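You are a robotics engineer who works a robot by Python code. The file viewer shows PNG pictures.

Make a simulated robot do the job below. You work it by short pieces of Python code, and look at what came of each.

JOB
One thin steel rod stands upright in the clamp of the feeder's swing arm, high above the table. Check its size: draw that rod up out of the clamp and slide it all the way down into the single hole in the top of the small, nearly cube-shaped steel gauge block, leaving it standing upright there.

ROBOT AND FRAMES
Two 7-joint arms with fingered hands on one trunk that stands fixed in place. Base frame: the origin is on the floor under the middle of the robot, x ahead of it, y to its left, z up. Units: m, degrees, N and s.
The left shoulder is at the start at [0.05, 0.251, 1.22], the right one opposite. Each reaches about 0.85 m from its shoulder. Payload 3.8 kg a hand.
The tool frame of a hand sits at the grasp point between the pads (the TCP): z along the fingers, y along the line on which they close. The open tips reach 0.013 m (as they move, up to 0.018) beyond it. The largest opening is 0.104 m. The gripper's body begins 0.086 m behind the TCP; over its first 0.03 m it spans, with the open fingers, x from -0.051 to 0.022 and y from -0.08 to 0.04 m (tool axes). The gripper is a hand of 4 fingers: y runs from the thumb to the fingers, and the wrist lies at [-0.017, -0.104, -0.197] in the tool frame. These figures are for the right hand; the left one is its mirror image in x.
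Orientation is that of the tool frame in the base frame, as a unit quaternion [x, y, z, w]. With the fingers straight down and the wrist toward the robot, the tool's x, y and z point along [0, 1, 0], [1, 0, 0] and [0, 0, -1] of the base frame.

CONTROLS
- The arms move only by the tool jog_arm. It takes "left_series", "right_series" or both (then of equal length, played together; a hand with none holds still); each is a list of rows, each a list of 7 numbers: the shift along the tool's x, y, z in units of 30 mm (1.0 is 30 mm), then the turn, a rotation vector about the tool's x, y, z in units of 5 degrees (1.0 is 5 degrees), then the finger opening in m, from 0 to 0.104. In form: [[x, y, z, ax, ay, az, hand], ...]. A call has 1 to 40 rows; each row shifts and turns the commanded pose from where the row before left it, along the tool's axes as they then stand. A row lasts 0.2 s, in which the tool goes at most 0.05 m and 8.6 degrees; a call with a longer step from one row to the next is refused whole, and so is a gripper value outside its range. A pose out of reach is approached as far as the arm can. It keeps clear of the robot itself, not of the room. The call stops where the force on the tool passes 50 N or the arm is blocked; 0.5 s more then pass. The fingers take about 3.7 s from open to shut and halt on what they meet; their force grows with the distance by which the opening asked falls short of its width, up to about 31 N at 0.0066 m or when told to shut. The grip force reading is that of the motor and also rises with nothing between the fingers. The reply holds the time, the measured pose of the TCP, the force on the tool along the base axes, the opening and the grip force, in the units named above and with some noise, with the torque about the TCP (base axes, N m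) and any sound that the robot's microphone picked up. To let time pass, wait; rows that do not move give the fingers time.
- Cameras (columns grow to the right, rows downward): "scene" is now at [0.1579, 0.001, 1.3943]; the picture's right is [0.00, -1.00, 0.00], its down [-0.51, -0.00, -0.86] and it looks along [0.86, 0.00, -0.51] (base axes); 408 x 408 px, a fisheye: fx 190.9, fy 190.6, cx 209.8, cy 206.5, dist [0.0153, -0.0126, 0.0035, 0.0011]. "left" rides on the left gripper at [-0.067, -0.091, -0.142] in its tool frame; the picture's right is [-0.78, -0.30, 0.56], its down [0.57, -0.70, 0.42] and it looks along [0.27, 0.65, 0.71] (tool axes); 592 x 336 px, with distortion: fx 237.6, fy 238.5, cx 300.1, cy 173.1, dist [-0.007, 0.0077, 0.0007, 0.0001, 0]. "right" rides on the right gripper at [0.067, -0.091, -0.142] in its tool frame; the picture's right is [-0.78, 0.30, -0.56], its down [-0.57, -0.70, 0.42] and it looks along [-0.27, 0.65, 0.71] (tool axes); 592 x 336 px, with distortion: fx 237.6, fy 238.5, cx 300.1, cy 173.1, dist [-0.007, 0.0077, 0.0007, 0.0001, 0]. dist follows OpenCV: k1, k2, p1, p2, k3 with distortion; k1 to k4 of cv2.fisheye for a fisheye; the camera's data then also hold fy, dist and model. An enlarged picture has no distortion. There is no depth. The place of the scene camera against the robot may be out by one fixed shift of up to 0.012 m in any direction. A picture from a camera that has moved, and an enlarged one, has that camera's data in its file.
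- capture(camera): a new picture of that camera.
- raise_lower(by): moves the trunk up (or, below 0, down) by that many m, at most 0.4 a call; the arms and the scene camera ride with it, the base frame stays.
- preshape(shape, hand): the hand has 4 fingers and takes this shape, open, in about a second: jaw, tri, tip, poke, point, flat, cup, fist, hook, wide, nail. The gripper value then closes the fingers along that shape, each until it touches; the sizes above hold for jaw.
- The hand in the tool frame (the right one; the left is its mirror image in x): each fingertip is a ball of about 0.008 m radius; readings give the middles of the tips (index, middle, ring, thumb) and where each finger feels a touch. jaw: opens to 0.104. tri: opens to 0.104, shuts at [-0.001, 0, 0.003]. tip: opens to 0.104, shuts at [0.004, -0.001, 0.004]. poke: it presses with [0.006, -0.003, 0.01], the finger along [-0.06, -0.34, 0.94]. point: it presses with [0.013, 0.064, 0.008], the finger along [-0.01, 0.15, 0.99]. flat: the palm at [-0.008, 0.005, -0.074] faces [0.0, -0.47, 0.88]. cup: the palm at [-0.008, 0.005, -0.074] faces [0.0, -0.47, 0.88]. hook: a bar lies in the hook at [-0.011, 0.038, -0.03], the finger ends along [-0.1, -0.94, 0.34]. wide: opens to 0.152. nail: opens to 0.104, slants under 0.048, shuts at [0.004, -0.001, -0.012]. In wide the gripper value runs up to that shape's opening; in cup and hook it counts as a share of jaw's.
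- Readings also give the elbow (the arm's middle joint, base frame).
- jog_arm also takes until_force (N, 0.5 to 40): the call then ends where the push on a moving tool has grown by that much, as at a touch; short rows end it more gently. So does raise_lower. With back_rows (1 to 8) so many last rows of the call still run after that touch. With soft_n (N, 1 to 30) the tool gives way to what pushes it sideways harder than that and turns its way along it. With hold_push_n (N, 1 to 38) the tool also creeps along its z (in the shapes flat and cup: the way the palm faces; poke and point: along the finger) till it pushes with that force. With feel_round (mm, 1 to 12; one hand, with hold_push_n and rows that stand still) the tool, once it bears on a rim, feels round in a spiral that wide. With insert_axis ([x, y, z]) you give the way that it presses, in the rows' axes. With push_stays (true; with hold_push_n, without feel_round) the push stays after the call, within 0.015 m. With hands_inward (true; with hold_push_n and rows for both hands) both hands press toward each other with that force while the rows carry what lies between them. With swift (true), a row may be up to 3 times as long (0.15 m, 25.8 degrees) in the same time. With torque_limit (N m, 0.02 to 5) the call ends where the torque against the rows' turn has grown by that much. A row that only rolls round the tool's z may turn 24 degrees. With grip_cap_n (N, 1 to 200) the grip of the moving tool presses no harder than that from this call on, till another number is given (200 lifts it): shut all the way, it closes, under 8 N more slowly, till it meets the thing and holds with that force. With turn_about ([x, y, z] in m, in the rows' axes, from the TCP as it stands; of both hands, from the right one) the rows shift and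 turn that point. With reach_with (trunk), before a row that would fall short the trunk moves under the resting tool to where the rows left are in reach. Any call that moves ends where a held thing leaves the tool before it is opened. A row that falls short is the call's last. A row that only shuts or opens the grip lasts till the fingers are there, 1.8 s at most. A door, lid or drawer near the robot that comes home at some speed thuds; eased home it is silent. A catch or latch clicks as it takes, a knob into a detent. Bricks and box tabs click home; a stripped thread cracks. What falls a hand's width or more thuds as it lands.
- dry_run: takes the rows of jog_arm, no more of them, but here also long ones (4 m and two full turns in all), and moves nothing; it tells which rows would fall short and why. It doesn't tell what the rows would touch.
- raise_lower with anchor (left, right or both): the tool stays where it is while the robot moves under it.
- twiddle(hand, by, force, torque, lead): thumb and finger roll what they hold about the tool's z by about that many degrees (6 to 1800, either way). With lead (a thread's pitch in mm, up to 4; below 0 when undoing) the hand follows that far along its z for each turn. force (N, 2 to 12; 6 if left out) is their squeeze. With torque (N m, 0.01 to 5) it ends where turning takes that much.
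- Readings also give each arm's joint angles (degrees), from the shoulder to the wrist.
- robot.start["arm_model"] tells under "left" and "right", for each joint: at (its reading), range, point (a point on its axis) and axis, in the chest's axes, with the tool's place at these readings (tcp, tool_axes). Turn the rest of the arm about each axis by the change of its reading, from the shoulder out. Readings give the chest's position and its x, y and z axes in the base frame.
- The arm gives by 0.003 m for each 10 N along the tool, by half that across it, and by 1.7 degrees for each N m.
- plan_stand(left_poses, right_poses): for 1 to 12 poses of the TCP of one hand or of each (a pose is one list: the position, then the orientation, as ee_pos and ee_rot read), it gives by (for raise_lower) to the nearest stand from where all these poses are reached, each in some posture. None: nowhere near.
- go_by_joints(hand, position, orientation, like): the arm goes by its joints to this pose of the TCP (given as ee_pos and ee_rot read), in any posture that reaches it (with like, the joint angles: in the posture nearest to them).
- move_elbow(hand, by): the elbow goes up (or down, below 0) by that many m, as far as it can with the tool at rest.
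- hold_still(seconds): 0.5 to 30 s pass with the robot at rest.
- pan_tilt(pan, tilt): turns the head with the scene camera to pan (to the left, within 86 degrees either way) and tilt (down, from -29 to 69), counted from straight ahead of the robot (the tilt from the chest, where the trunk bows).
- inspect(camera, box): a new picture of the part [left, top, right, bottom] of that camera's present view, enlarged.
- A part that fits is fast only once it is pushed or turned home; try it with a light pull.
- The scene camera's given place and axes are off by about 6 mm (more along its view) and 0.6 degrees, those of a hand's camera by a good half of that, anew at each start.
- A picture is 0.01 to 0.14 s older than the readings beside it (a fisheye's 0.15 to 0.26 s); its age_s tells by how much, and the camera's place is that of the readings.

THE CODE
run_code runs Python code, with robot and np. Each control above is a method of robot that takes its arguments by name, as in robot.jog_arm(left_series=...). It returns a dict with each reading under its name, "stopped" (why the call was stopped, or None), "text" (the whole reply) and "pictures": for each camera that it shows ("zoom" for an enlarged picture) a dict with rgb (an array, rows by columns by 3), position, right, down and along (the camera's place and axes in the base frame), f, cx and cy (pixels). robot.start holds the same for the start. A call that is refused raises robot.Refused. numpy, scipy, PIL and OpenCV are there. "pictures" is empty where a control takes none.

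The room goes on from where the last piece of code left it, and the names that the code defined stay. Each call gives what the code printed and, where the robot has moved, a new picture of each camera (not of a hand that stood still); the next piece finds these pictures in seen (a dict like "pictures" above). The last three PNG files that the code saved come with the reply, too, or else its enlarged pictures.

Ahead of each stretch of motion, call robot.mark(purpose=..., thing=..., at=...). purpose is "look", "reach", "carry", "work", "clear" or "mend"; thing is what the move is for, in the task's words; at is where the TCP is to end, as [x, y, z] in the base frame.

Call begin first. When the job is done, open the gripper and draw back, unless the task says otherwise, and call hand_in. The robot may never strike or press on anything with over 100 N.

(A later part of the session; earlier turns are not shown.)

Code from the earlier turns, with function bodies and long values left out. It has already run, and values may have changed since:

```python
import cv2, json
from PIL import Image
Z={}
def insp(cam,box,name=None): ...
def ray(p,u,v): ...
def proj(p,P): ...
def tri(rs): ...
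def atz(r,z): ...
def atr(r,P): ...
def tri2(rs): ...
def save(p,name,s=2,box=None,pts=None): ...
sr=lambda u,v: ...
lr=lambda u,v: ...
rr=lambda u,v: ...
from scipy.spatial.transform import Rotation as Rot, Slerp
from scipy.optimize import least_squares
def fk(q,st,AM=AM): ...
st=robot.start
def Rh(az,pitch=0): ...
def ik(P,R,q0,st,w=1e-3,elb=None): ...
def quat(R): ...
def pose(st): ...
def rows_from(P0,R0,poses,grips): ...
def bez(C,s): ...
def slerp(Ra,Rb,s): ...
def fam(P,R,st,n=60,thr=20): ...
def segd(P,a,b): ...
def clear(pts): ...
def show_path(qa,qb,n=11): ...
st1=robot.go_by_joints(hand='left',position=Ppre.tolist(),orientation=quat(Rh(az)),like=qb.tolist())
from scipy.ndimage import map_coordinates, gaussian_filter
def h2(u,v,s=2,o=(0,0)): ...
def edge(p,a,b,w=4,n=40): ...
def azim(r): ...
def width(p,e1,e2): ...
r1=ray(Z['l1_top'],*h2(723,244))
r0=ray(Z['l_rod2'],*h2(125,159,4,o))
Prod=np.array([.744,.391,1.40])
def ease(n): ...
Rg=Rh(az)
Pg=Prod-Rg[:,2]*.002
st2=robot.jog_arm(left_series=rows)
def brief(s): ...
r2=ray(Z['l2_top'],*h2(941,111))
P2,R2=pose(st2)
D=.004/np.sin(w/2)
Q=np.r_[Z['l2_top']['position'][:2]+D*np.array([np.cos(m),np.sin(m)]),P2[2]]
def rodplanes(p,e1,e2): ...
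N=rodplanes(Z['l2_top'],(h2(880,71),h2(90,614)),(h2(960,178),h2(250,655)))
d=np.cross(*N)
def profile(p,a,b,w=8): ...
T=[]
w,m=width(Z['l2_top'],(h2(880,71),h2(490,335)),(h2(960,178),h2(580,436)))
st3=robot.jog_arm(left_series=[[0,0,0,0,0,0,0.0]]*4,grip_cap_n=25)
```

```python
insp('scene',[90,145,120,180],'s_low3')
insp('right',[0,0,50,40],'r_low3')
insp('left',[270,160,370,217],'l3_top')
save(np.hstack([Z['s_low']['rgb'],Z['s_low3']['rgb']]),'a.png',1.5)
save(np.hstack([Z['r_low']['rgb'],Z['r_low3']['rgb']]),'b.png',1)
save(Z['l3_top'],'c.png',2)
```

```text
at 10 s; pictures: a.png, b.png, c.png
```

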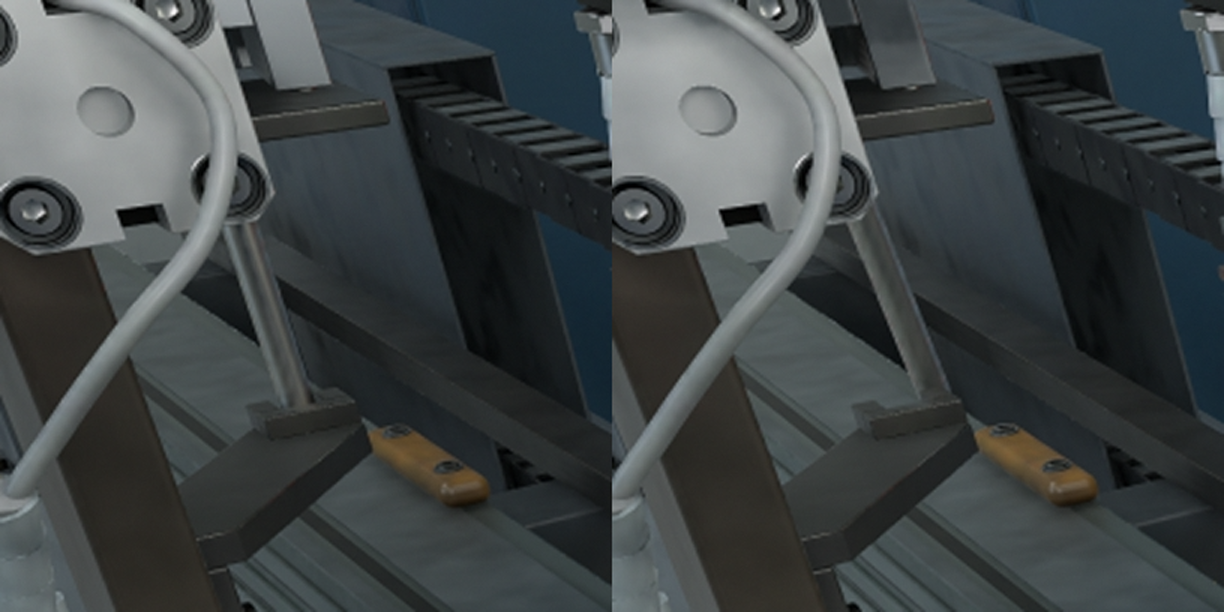

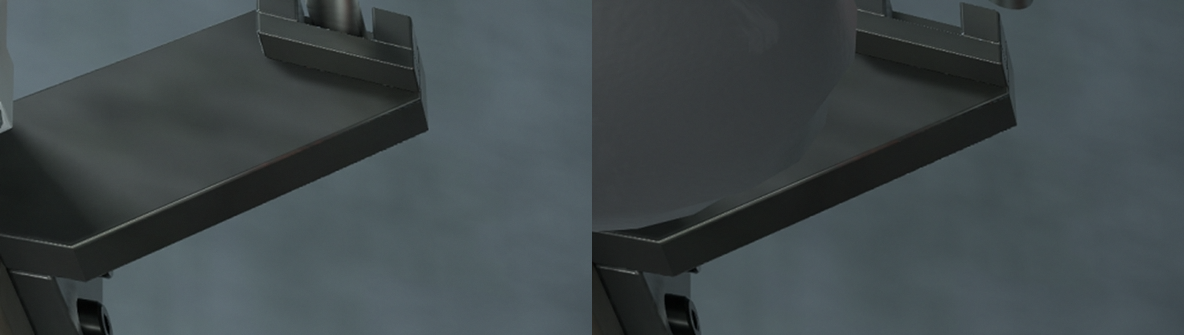

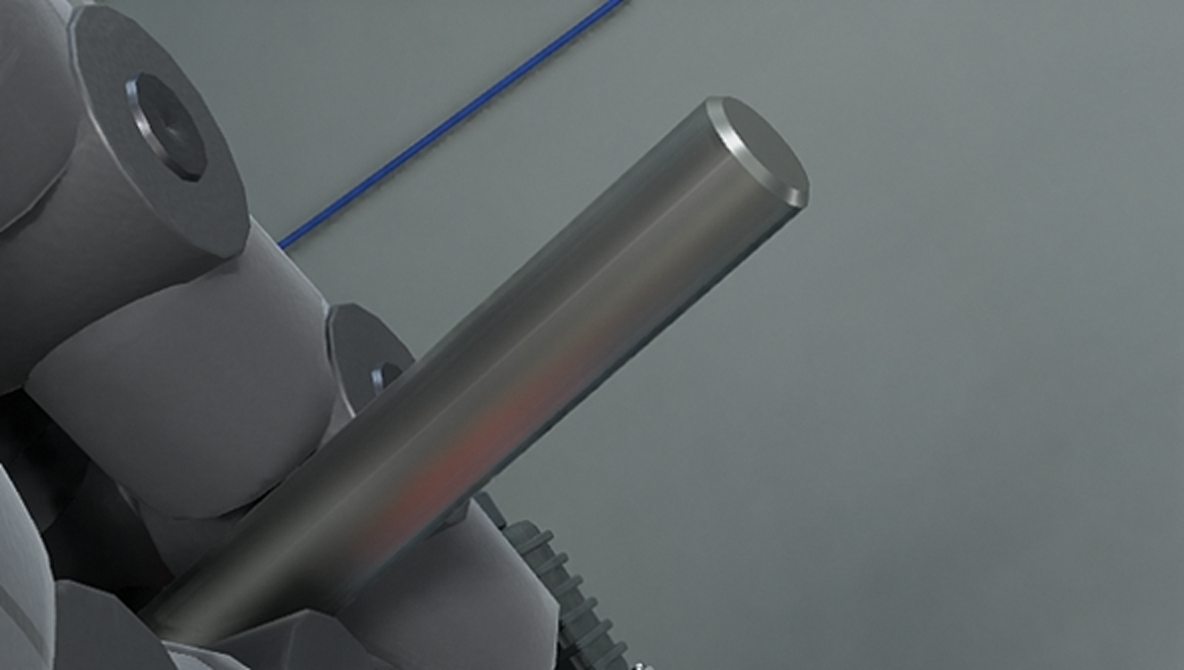

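```python
def rodaxis(p,e1,e2,r=.004):
    N=rodplanes(p,e1,e2)
    if N[0]@N[1]<0: N[1]=-N[1]
    d=np.cross(*N);s=np.linalg.norm(d);d/=s
    if d[2]<0:d=-d
    n=N[0]+N[1];n/=np.linalg.norm(n);t=np.cross(n,d)
    if t@p['along']<0:t=-t
    D=r/np.sin(np.arcsin(s)/2)
    return p['position']+t*D,d,n
def online(A,d,r):
    o,e=r;M=np.stack([d,-e],1);x=np.linalg.lstsq(M,o-A,rcond=None)[0];return A+d*x[0]
A,d,n=rodaxis(Z['l3_top'],(h2(698,106),h2(420,358)),(h2(795,216),h2(490,481)))
T3=online(A,d,ray(Z['l3_top'],*h2(764,143)))
P3,R3=pose(st3)
print('top',T3,'dir',d,'tool',R3.T@(T3-P3),R3.T@d)
F3=tri([ray(Z['s_low3'],(936-612)/1.5,402/1.5),ray(Z['r_low3'],1010-592,-14)]);print('foot',F3)
F0=tri([ray(Z['s_low'],201,269),ray(Z['r_low'],337,25)]);print(F0)
insp('left',[190,240,290,297],'l3_clamp')
insp('left',[160,270,260,327],'l3_clamp2')
insp('scene',[80,130,110,160],'s3_clamp')
def bright(p,g=.6): return (255*(p['rgb']/255.)**g).astype(np.uint8)
save(bright(Z['l3_clamp']),'a.png',2);save(bright(Z['l3_clamp2']),'b.png',2);save(bright(Z['s3_clamp'],.8),'c.png',2)
```

```text
top [0.7236 0.3878 1.4455] dir [-0.173  -0.0432  0.984 ] tool [-0.0428  0.004  -0.0193] [-0.9838 -0.0008 -0.1793]
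foot (array([0.7707, 0.3941, 1.1943]), [1.6, 1.6])
(array([0.7436, 0.3842, 1.2028]), [1.3, 1.3])
at 10 s; pictures: a.png, b.png, c.png
```

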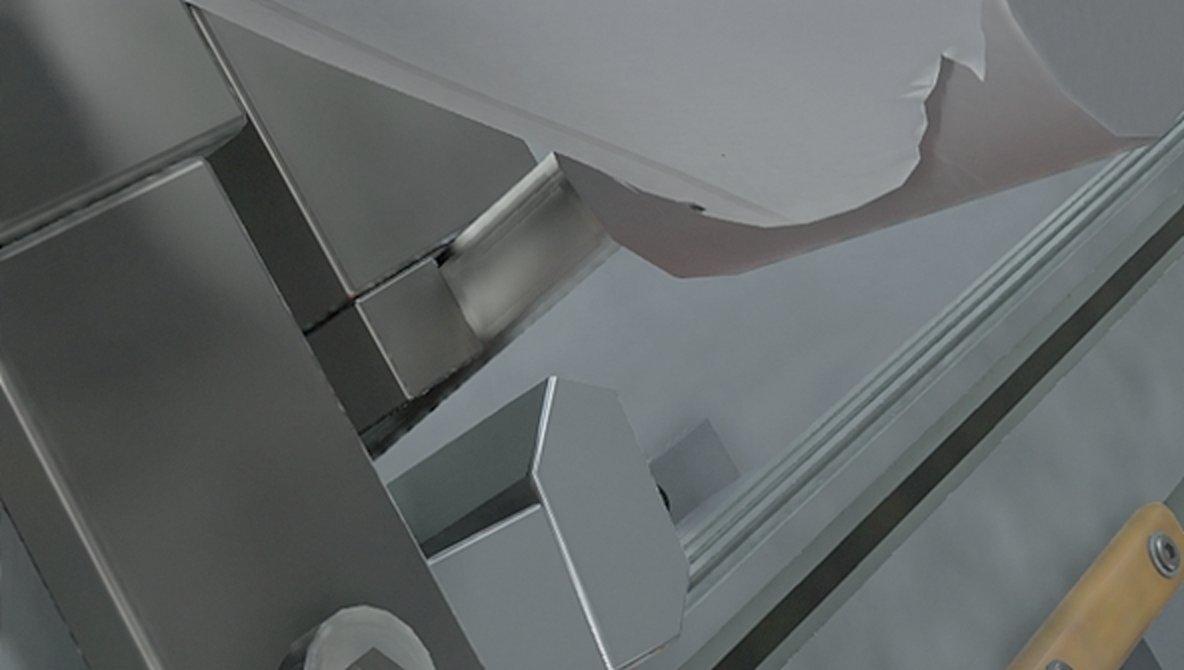

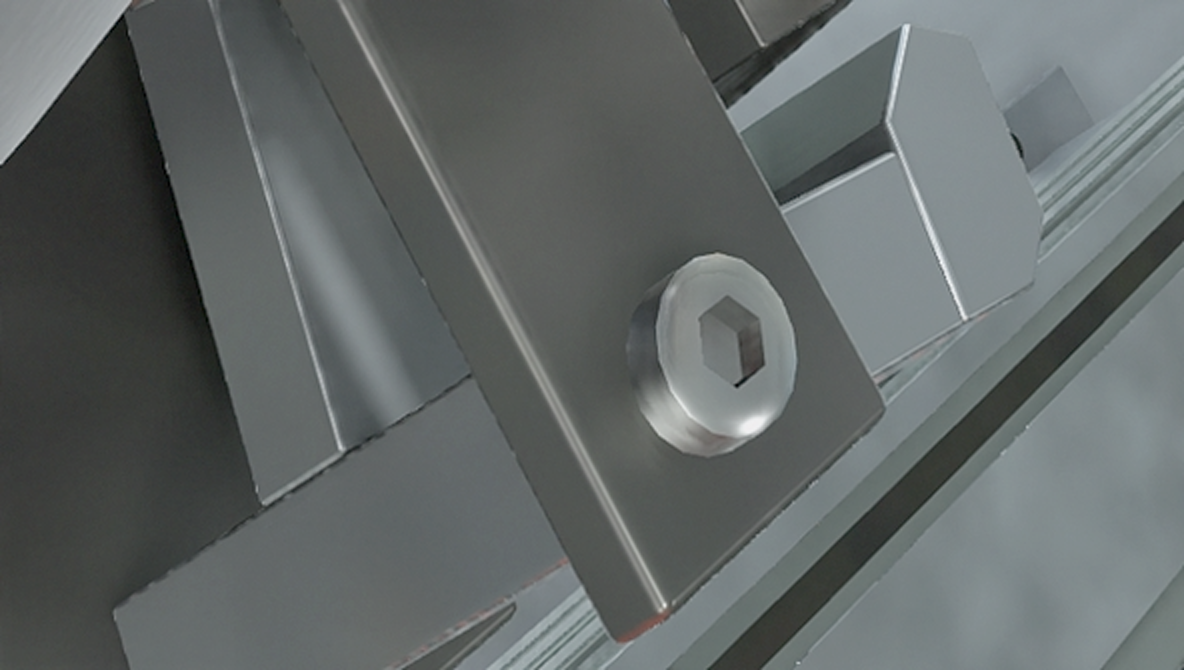

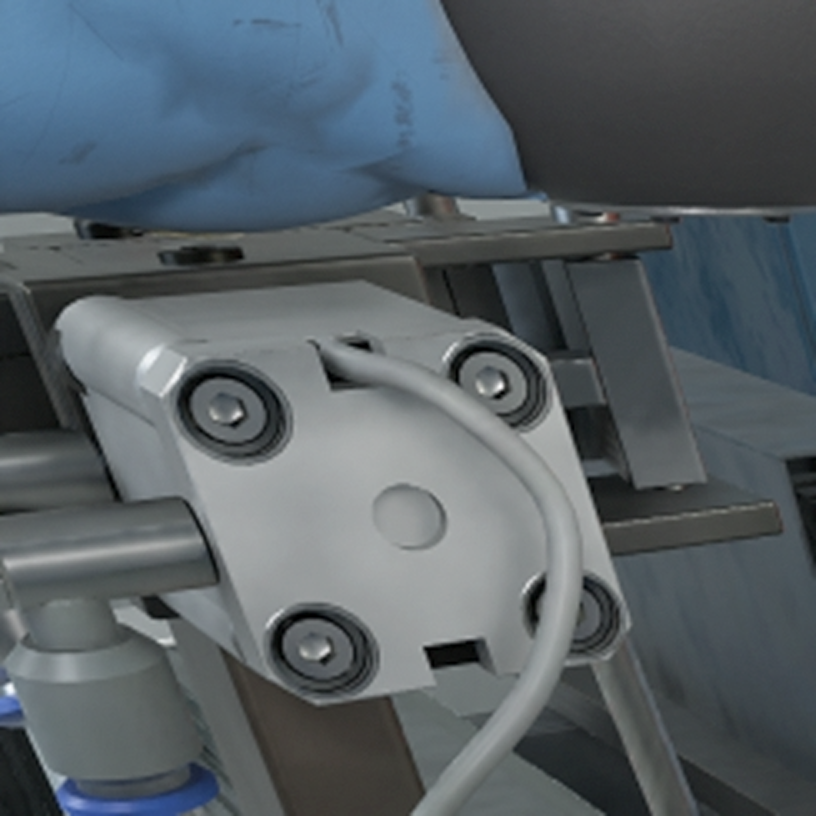

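```python
def circ(p,C,r):
    v=C-p['position'];D=np.linalg.norm(v);v/=D;a=np.cross(v,[0,0,1.]);a/=np.linalg.norm(a);b=np.cross(v,a)
    t=np.linspace(0,2*np.pi,48);return proj(p,C+r/np.sqrt(1-(r/D)**2)*(np.cos(t)[:,None]*a+np.sin(t)[:,None]*b))
def overlay(p,s_,name,s=2,g=.7):
    im=cv2.resize(bright(p,g),None,fx=s,fy=s,interpolation=cv2.INTER_CUBIC);P,R=pose(s_)
    for f,c in zip(s_['left_fingertips'],[(255,0,0),(0,255,0),(0,128,255),(255,255,0)]):
        for u,v in circ(p,P+R@np.array(f),.008): cv2.circle(im,(int(round((u+.5)*s-.5)),int(round((v+.5)*s-.5))),1,c,-1)
    Image.fromarray(im).save(name)
overlay(Z['l_rod'],st,'a.png');overlay(Z['l1_clamp'],st1,'b.png');overlay(Z['l2_top'],st2,'c.png')
```

```text
at 10 s; pictures: a.png, b.png, c.png
```

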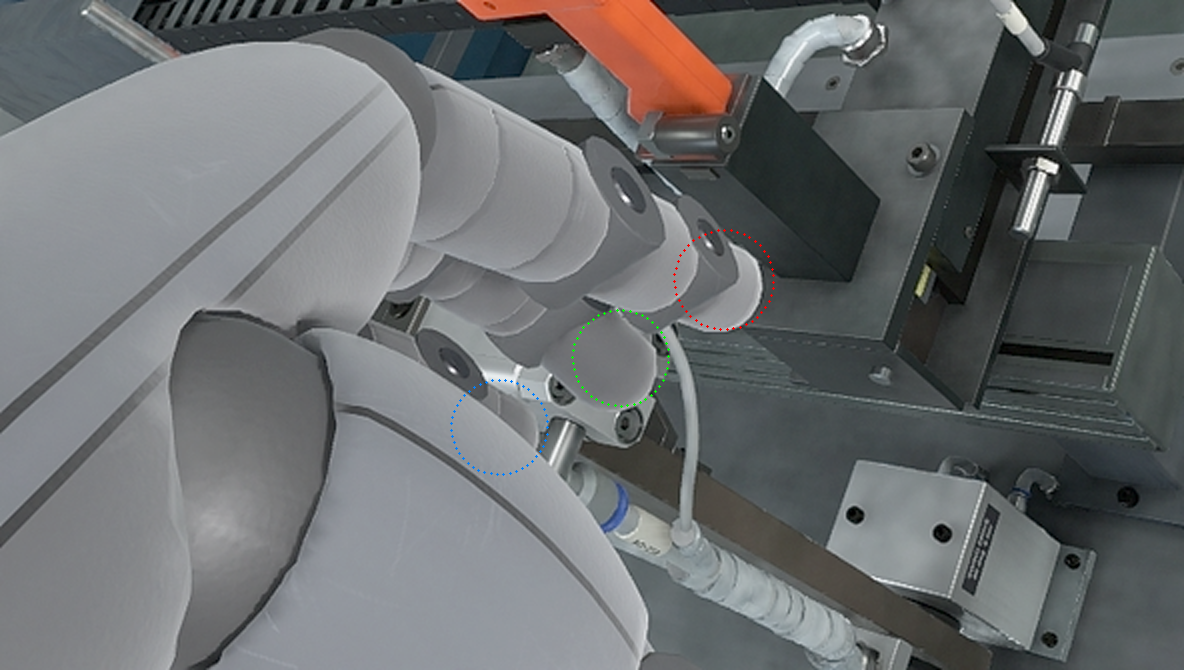

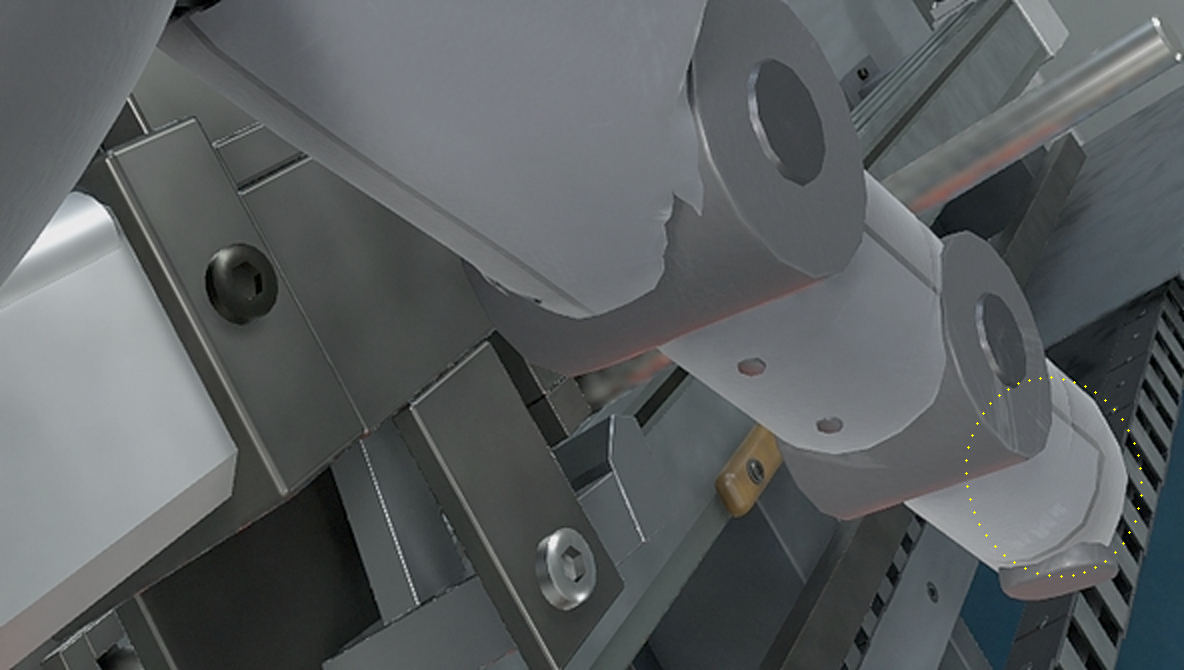

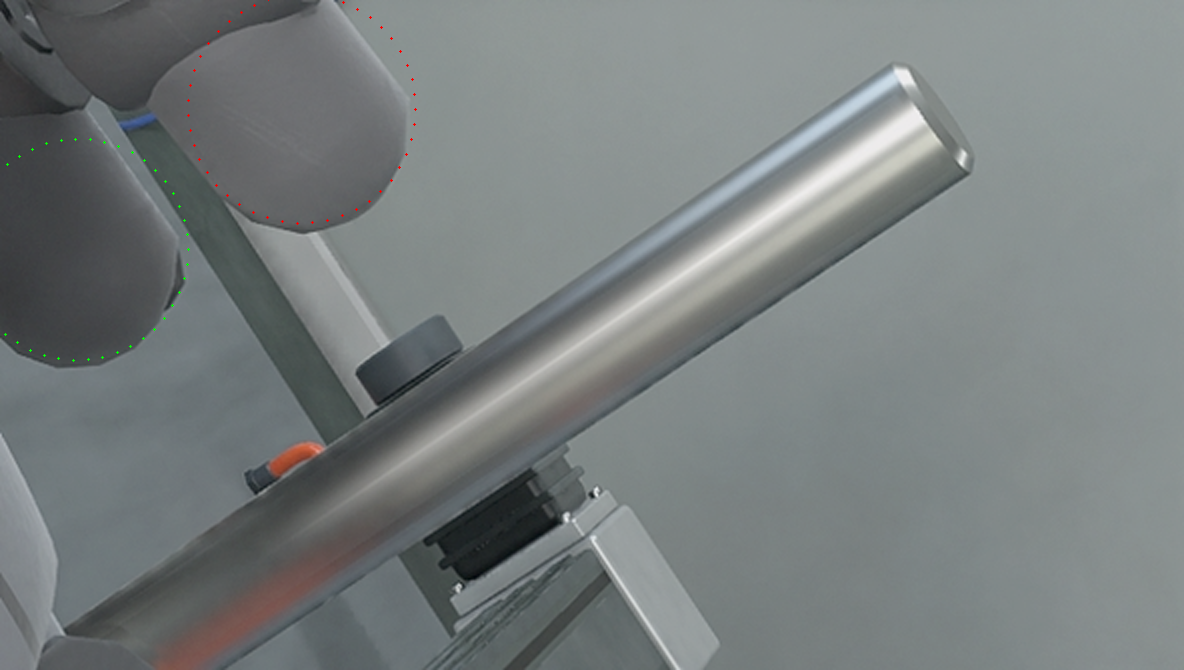

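```python
CP,CR=Pg.copy(),Rg.copy()   # commanded pose
def go(poses,grips,**k):
    global CP,CR
    if np.isscalar(grips): grips=[grips]*len(poses)
    s=robot.jog_arm(left_series=rows_from(CP,CR,poses,grips),**k)
    if s['stopped']: CP,CR=pose(s)
    else: CP,CR=poses[-1][0].copy(),poses[-1][1].copy()
    return s
def line(P,R,n,still=0):
    o=[(CP+(P-CP)*s,slerp(CR,R,s)) for s in np.linspace(0,1,n+1)[1:]];return o+[o[-1]]*still
tgt=CP+CR[:,2]*.002+np.array([0,0,.007])
robot.mark(purpose='mend',thing='steel rod',at=tgt.tolist())
st4=go(line(tgt,CR,4,3),0.0);brief(st4)
insp('left',[270,160,370,217],'l4_top');save(Z['l4_top'],'a.png',2)
insp('scene',[90,145,120,180],'s_low4');insp('right',[0,0,50,40],'r_low4')
save(np.hstack([Z['s_low4']['rgb'][:335],Z['r_low4']['rgb'][:335]]),'b.png',1.2)
```

```text
stopped None t 11.5
  left_ee_pos: [0.7458, 0.3914, 1.4088]
  left_ee_rot: [-0.079, 0.703, 0.079, 0.702]
  left_contact_force: [-0.4, 0.1, -0.9]
  left_mean force: [0.14, 0.02, -0.73]
  left_moment: [-0.03, -0.05, 0.0]
  left_gripper_width: 0.0001
  left_grasp_force: 25.6
  left_fingertips: [[-0.0064, 0.0027, 0.0038], [0.0109, 0.004, 0.0019], [0.0296, 0.0054, -0.0008], [0.0027, -0.0027, 0.0008]]
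  left_touch: [[-0.0084, 0.0052, -0.0155], -, [0.031, 0.0029, -0.0079], -]
  left_joint angles: [132.6, 25.1, -129.2, 66.7, -141.6, 78.3, 3.0]
  left_elbow: [0.2982, 0.3687, 1.3922]
  left joints allow a turn about the tool's z of: [40.0, -360.0]
  chest position: [0.0342, 0.0008, 1.2212]
at 12 s; pictures: scene, left, a.png, b.png
```

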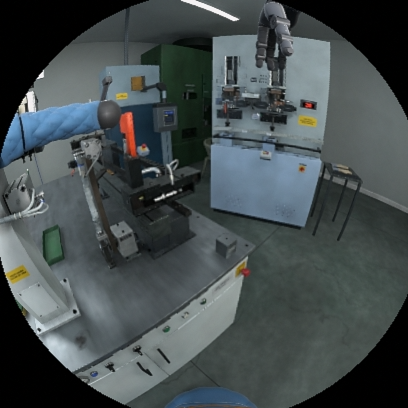

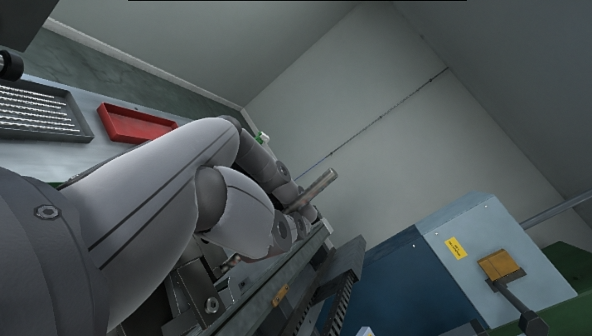

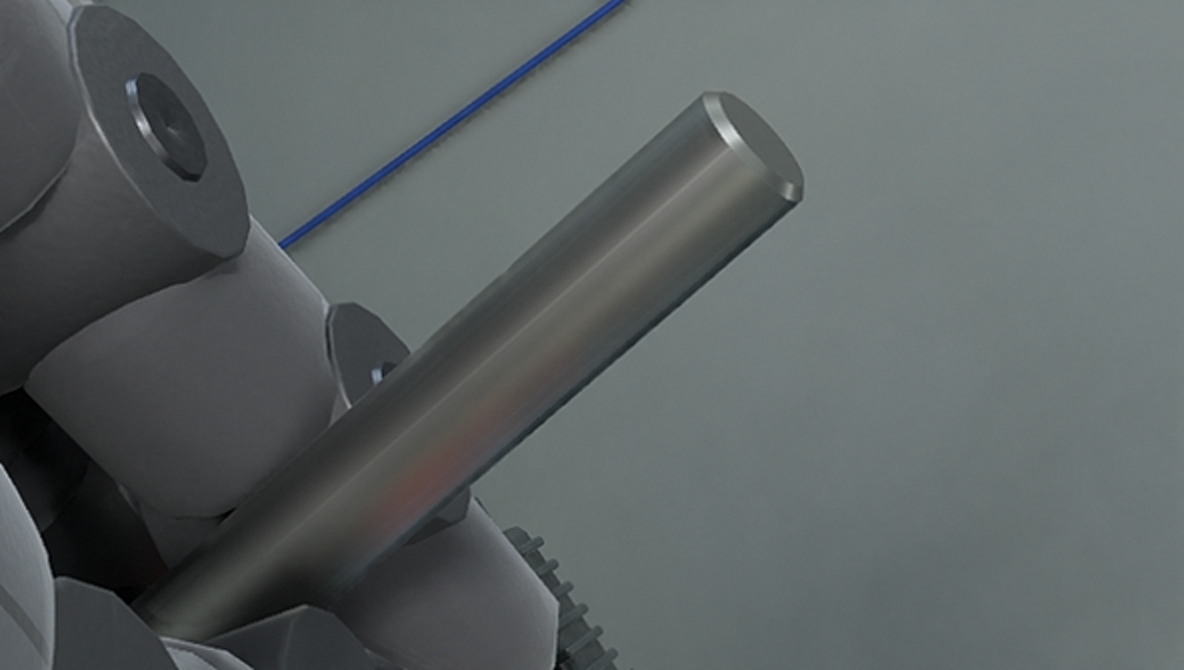

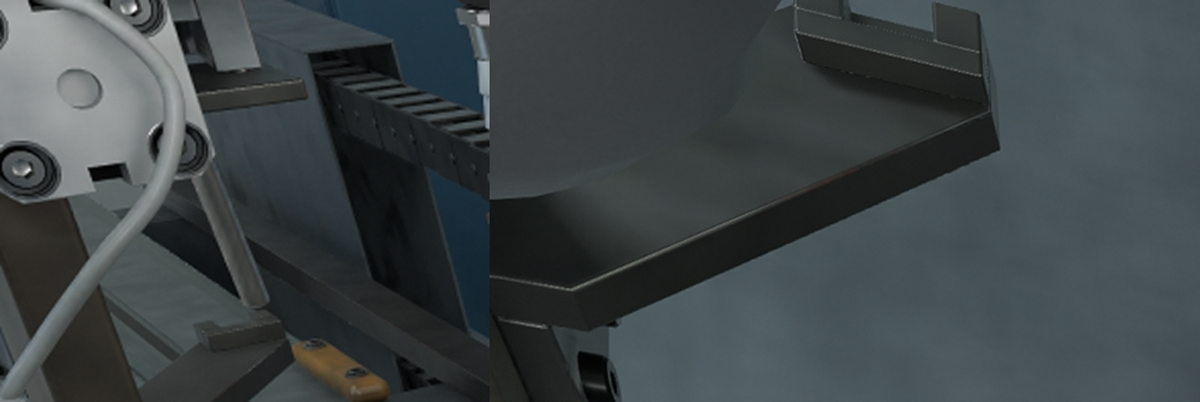

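```python
P4,R4=pose(st4)
A,d,n=rodaxis(Z['l4_top'],(h2(694,102),h2(418,350)),(h2(790,211),h2(485,477)))
T4=online(A,d,ray(Z['l4_top'],*h2(760,138)))
print('top',T4,'dir',d,'tool',R4.T@(T4-P4),R4.T@d,'plane n',n,R4.T@n)
# register the scene views on the clamp's cylinder face
def shift(p0,p1,box):
    t=p0['rgb'][box[1]:box[3],box[0]:box[2]];r=cv2.matchTemplate(np.ascontiguousarray(p1['rgb']),np.ascontiguousarray(t),cv2.TM_CCOEFF_NORMED)
    y,x=np.unravel_index(r.argmax(),r.shape);return x-box[0],y-box[1],r.max()
dx,dy,q=shift(Z['s_low'],Z['s_low4'],[50,50,170,160]);print(dx,dy,q)
save(np.hstack([bright(Z['s_low'])[130:310,130:270],bright(Z['s_low4'])[130+dy:310+dy,130+dx:270+dx]]),'a.png',4)
insp('left',[185,240,285,297],'l4_clamp');save(bright(Z['l4_clamp']),'b.png',2)
insp('left',[235,180,335,237],'l4_f');overlay(Z['l4_f'],st4,'c.png')
```

```text
top [0.7241 0.3884 1.4525] dir [-0.1451 -0.0147  0.9893] tool [-0.0436  0.0019 -0.0219] [-0.9891  0.0181 -0.1462] plane n [-0.777   0.6207 -0.1048] [ 0.1058  0.7778 -0.6196]
-4 0 0.9792374
at 12 s; pictures: a.png, b.png, c.png
```

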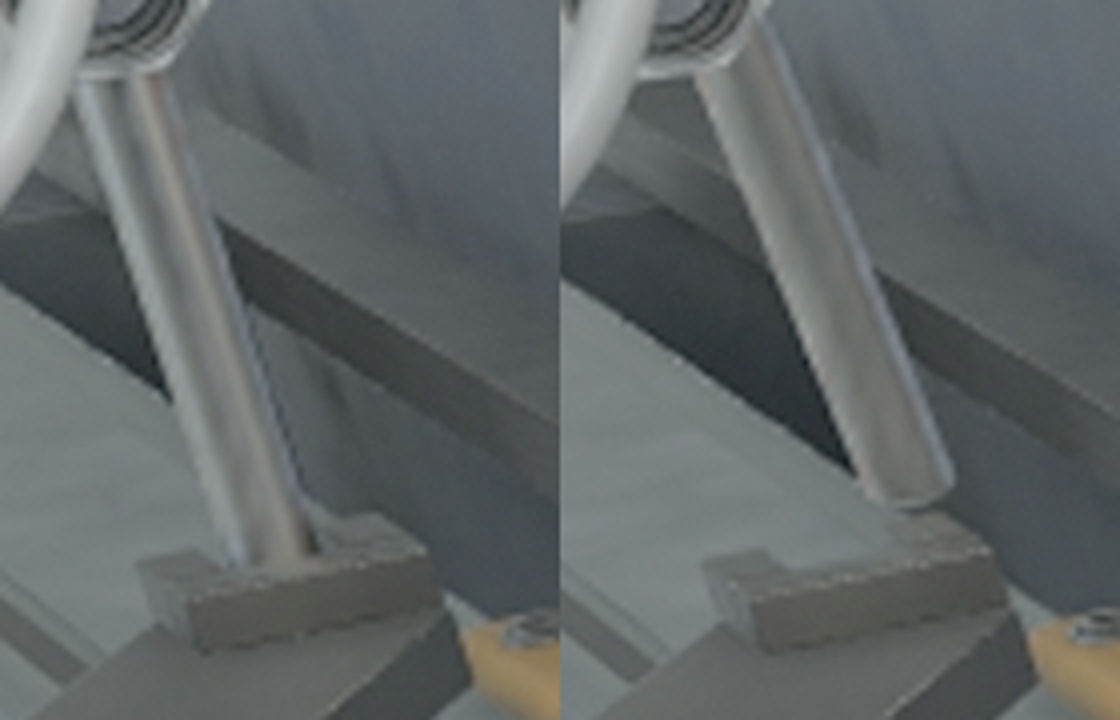

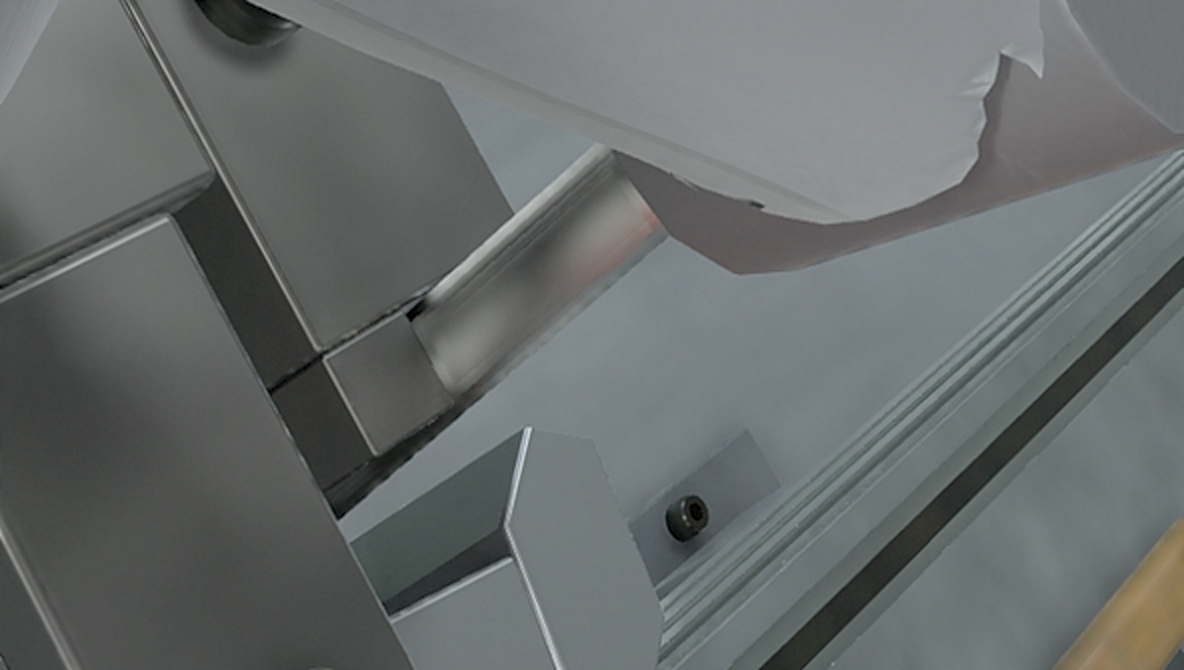

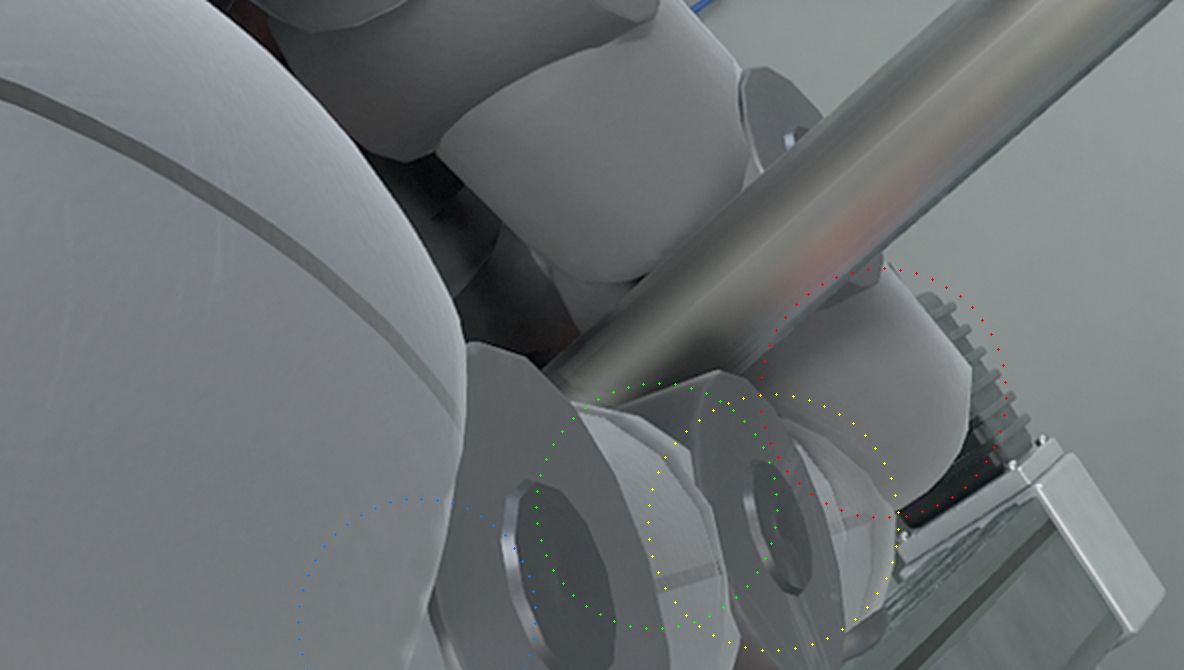

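```python
def erays(p,*es,w=1.5):
    out=[]
    for e in es:
        E=edge(p,*e,w=w);out+=[ray(p,*E[0]),ray(p,*E[1])]
    return out
def fitcyl(rays,x0,z0,wts=None,r=.004):
    wts=np.ones(len(rays)) if wts is None else np.array(wts)
    def sd(x):
        A=np.array([x[0],x[1],z0]);d=np.array([x[2],x[3],1]);d/=np.linalg.norm(d);o=[]
        for c,e in rays:
            n=np.cross(d,e);o.append((c-A)@n/np.linalg.norm(n))
        return np.array(o)
    s0=sd(x0).reshape(-1,2,2).mean(2);sg=np.repeat(np.sign(s0-s0.mean(1,keepdims=True)).ravel(),2)
    s=least_squares(lambda x:(sd(x)-sg*r)*1000*wts,x0,x_scale=[.001,.001,.01,.01])
    x=s.x;d=np.array([x[2],x[3],1]);return np.array([x[0],x[1],z0]),d/np.linalg.norm(d),s.fun/wts
ra=erays(Z['l4_top'],(h2(694,102),h2(418,350)),(h2(790,211),h2(485,477)))+erays(Z['l4_clamp'],(h2(500,224),h2(432,286)),(h2(660,241),h2(505,378)))
A4,d4,res=fitcyl(ra,[.733,.39,-.16,-.03],1.40);print(A4,d4,res,'tool',R4.T@d4,R4.T@(A4+d4*(P4[2]-1.4)/d4[2]-P4))
o=(130,130);o4=(130-140,130)
e0=erays(Z['s_low'],(h2(82,110,4,o),h2(222,540,4,o)),(h2(172,100,4,o),h2(300,480,4,o)),w=1)
e4=[ray(Z['s_low'],*h2(*q,4,o4)) for q in [(700,80),(856,475),(775,50),(950,462)]]
# shift the scene camera so that it saw the upright rod where the hand camera saw it
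m=np.radians(np.mean([azim(r) for r in e0]));nn=np.array([-np.sin(m),np.cos(m),0]);off=nn*((np.array([.7443,.3913,0])-e0[0][0])@nn);print(off,[round(azim(r),3) for r in e0])
A4,d4,res=fitcyl(ra+[(c+off,e) for c,e in e4],[.733,.39,-.16,-.03],1.40,[1]*8+[.15]*4);print(A4,d4,res,'tool',R4.T@d4,R4.T@(A4+d4*(P4[2]-1.4)/d4[2]-P4))
T4=online(A4,d4,ray(Z['l4_top'],*h2(760,138)));c,e=ray(Z['s_low'],*h2(910,490,4,o4));F4=online(A4,d4,(c+off,e));print(T4,F4,np.linalg.norm(T4-F4))
print('fork top',atr(ray(Z['s_low'],*h2(275,540,4,o)),Prod))
```

```text
[0.7313 0.3886 1.4   ] [-0.132  -0.0001  0.9912] [ 0.0184 -0.024   0.0059 -0.0153  0.0151 -0.0101  0.0443 -0.0342] tool [-0.9911  0.0293 -0.1301] [ 0.      0.0008 -0.0159]
[-0.0032  0.005   0.    ] [np.float64(33.483), np.float64(33.503), np.float64(32.82), np.float64(32.856)]
[0.7313 0.3887 1.4   ] [-0.1416 -0.0125  0.9898] [ 0.0022 -0.0321  0.027  -0.0055  0.04    0.0177  0.0167 -0.071  -0.3957  0.2149  0.5682 -0.1532] tool [-0.9896  0.0194 -0.1422] [ 0.      0.0008 -0.016 ]
[0.7238 0.3881 1.4525] [0.7595 0.3912 1.2031] 0.2520072555422166
fork top [0.7474 0.3858 1.2028]
at 12 s; pictures: none, as the robot has not moved
```

```python
At=np.array([0,.0008,-.016]);dt=np.array([-.9902,.023,-.138]);dt/=np.linalg.norm(dt)
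def Rrod(az,dt):
    R=Rh(az);v=R@dt;ax=np.cross(v,[0,0,1.]);return Rot.from_rotvec(ax/np.linalg.norm(ax)*np.arcsin(np.linalg.norm(ax))).as_matrix()@R
piv=At-dt*.081
p_a=CP+CR@piv;p_b=np.array([.7448,.3918,p_a[2]+.005]);Rb=Rrod(13,dt)
poses=[]
for s in ease(7):
    R=slerp(CR,Rb,s);poses.append((p_a+(p_b-p_a)*min(1,s*1.8)-R@piv,R))
poses+=[poses[-1]]*3
robot.mark(purpose='mend',thing='steel rod',at=poses[-1][0].tolist())
st5=go(poses,0.0);brief(st5)
insp('left',[270,160,370,217],'l5_top');insp('left',[185,240,285,297],'l5_clamp')
insp('scene',[90,145,120,180],'s_low5');insp('right',[0,0,50,40],'r_low5')
save(Z['l5_top'],'a.png',2);save(bright(Z['l5_clamp']),'b.png',2)
save(np.hstack([Z['s_low5']['rgb'][:335],Z['r_low5']['rgb'][:335]]),'c.png',1.2)
```

```text
stopped None t 13.6
  left_ee_pos: [0.7629, 0.3959, 1.4139]
  left_ee_rot: [-0.076, 0.749, 0.081, 0.653]
  left_contact_force: [0.0, 0.6, -1.2]
  left_mean force: [0.01, -0.16, -0.98]
  left_moment: [0.0, 0.01, -0.03]
  left_gripper_width: 0.0001
  left_grasp_force: 24.6
  left_fingertips: [[-0.0064, 0.0027, 0.0038], [0.0109, 0.004, 0.0019], [0.0298, 0.0034, -0.0019], [0.0027, -0.0027, 0.0008]]
  left_touch: [[-0.008, 0.0051, -0.0162], -, [0.0309, 0.0031, -0.0091], -]
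  left_joint angles: [131.2, 21.9, -127.2, 56.2, -134.5, 74.5, -10.1]
  left_elbow: [0.3088, 0.3496, 1.3883]
  left joints allow a turn about the tool's z of: [50.0, -50.0]
  chest position: [0.0342, 0.0007, 1.2212]
at 14 s; pictures: scene, left, a.png, b.png, c.png
```

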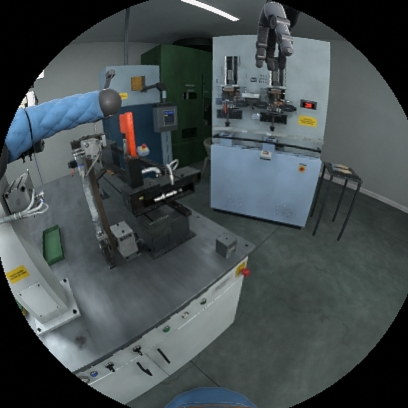

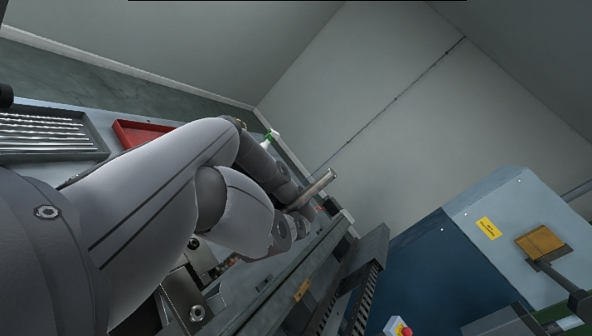

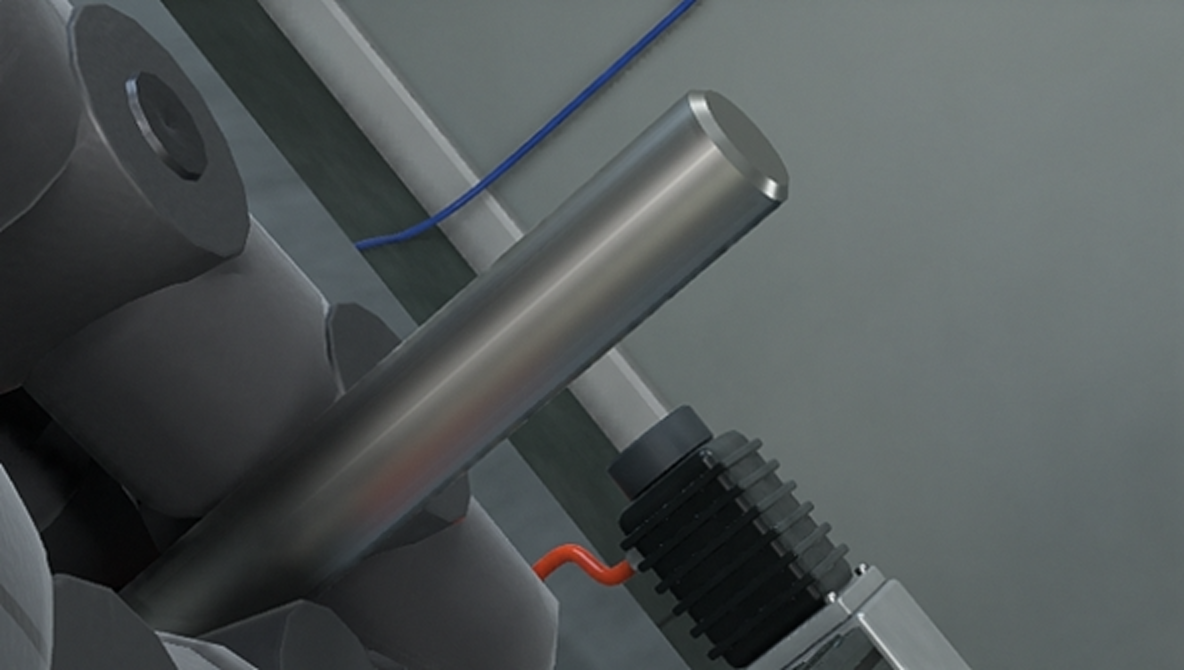

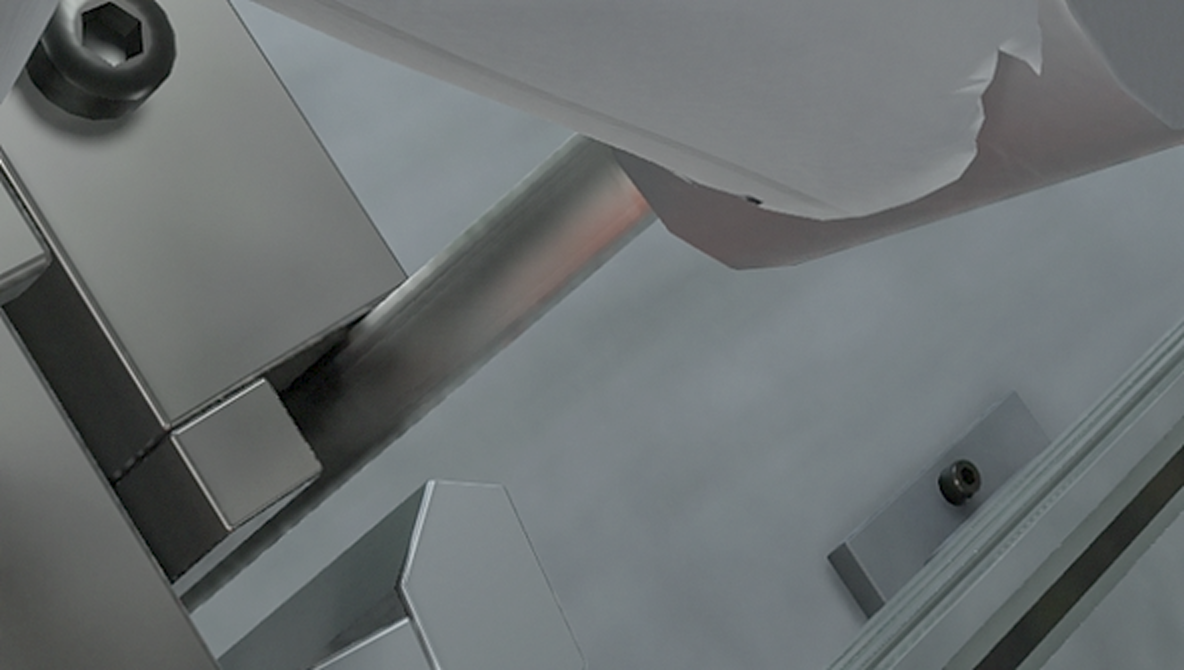

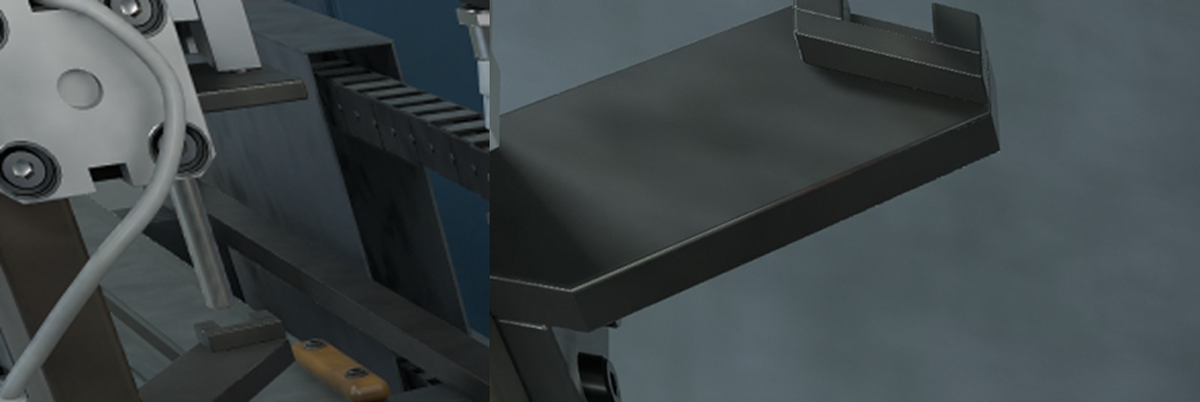

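```python
P5,R5=pose(st5)
ra=erays(Z['l5_top'],(h2(680,100),h2(360,385)),(h2(775,210),h2(400,525)))+erays(Z['l5_clamp'],(h2(570,139),h2(375,308)),(h2(645,224),h2(200,603)))
A5,d5,res=fitcyl(ra,[.744,.391,0,0],1.40);print(A5,d5,res,'tool',R5.T@d5,R5.T@(A5+d5*(P5[2]-1.4)/d5[2]-P5))
T5=online(A5,d5,ray(Z['l5_top'],*h2(745,136)));print('top',T5,'tool',R5.T@(T5-P5),R4.T@(T4-P4),'foot',T5-d5*.252)
dx,dy,q=shift(Z['s_low'],Z['s_low5'],[50,50,170,160]);print(dx,dy,q)
save(np.hstack([bright(Z['s_low'])[130:310,130:270],bright(Z['s_low5'])[130+dy:310+dy,130+dx:270+dx]]),'a.png',4)
L5=robot.capture(camera='left')['pictures']['left'];print(proj(L5,[T5-d5*.252]))
insp('left',[120,279,220,336],'l5_foot');save(bright(Z['l5_foot']),'b.png',2)
```

```text
Traceback (most recent call last):
  File "code30", line 4, in <module>
    A5,d5,res=fitcyl(ra,[.744,.391,0,0],1.40);print(A5,d5,res,'tool',R5.T@d5,R5.T@(A5+d5*(P5[2]-1.4)/d5[2]-P5))
              ~~~~~~^^^^^^^^^^^^^^^^^^^^^^^^^
  File "code28", line 14, in fitcyl
    s0=sd(x0).reshape(-1,2,2).mean(2);sg=np.repeat(np.sign(s0-s0.mean(1,keepdims=True)).ravel(),2)
       ~~^^^^
  File "code28", line 10, in sd
    A=np.array([x[0],x[1],z0]);d=np.array([x[2],x[3],1]);d/=np.linalg.norm(d);o=[]
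                                                         ^^^^^^^^^^^^^^^^^^^^
numpy._core._exceptions._UFuncOutputCastingError: Cannot cast ufunc 'divide' output from dtype('float64') to dtype('int64') with casting rule 'same_kind'
at 14 s; pictures: none, as the robot has not moved
```

```python
A5,d5,res=fitcyl(ra,[.744,.391,0.001,0.001],1.40);print(A5,d5,res,'tool',R5.T@d5,R5.T@(A5+d5*(P5[2]-1.4)/d5[2]-P5))
T5=online(A5,d5,ray(Z['l5_top'],*h2(745,136)));print('top',T5,'tool',R5.T@(T5-P5),R4.T@(T4-P4),'foot',T5-d5*.252)
dx,dy,q=shift(Z['s_low'],Z['s_low5'],[50,50,170,160]);print(dx,dy,q)
save(np.hstack([bright(Z['s_low'])[130:310,130:270],bright(Z['s_low5'])[130+dy:310+dy,130+dx:270+dx]]),'a.png',4)
L5=robot.capture(camera='left')['pictures']['left'];print(proj(L5,[T5-d5*.252]))
insp('left',[120,279,220,336],'l5_foot');save(bright(Z['l5_foot']),'b.png',2)
```

```text
[0.7474 0.395  1.4   ] [-0.0013 -0.0118  0.9999] [ 0.0462 -0.0224 -0.0504  0.0601 -0.163   0.1325  0.0114 -0.0145] tool [-0.9904  0.0109 -0.1376] [ 0.0021  0.0024 -0.0152]
top [0.7473 0.3943 1.4592] tool [-0.0428  0.0029 -0.0215] [-0.0437  0.0016 -0.0222] foot [0.7476 0.3973 1.2072]
-4 0 0.9758282
[[151.3785 329.2491]]
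at 14 s; pictures: a.png, b.png
```

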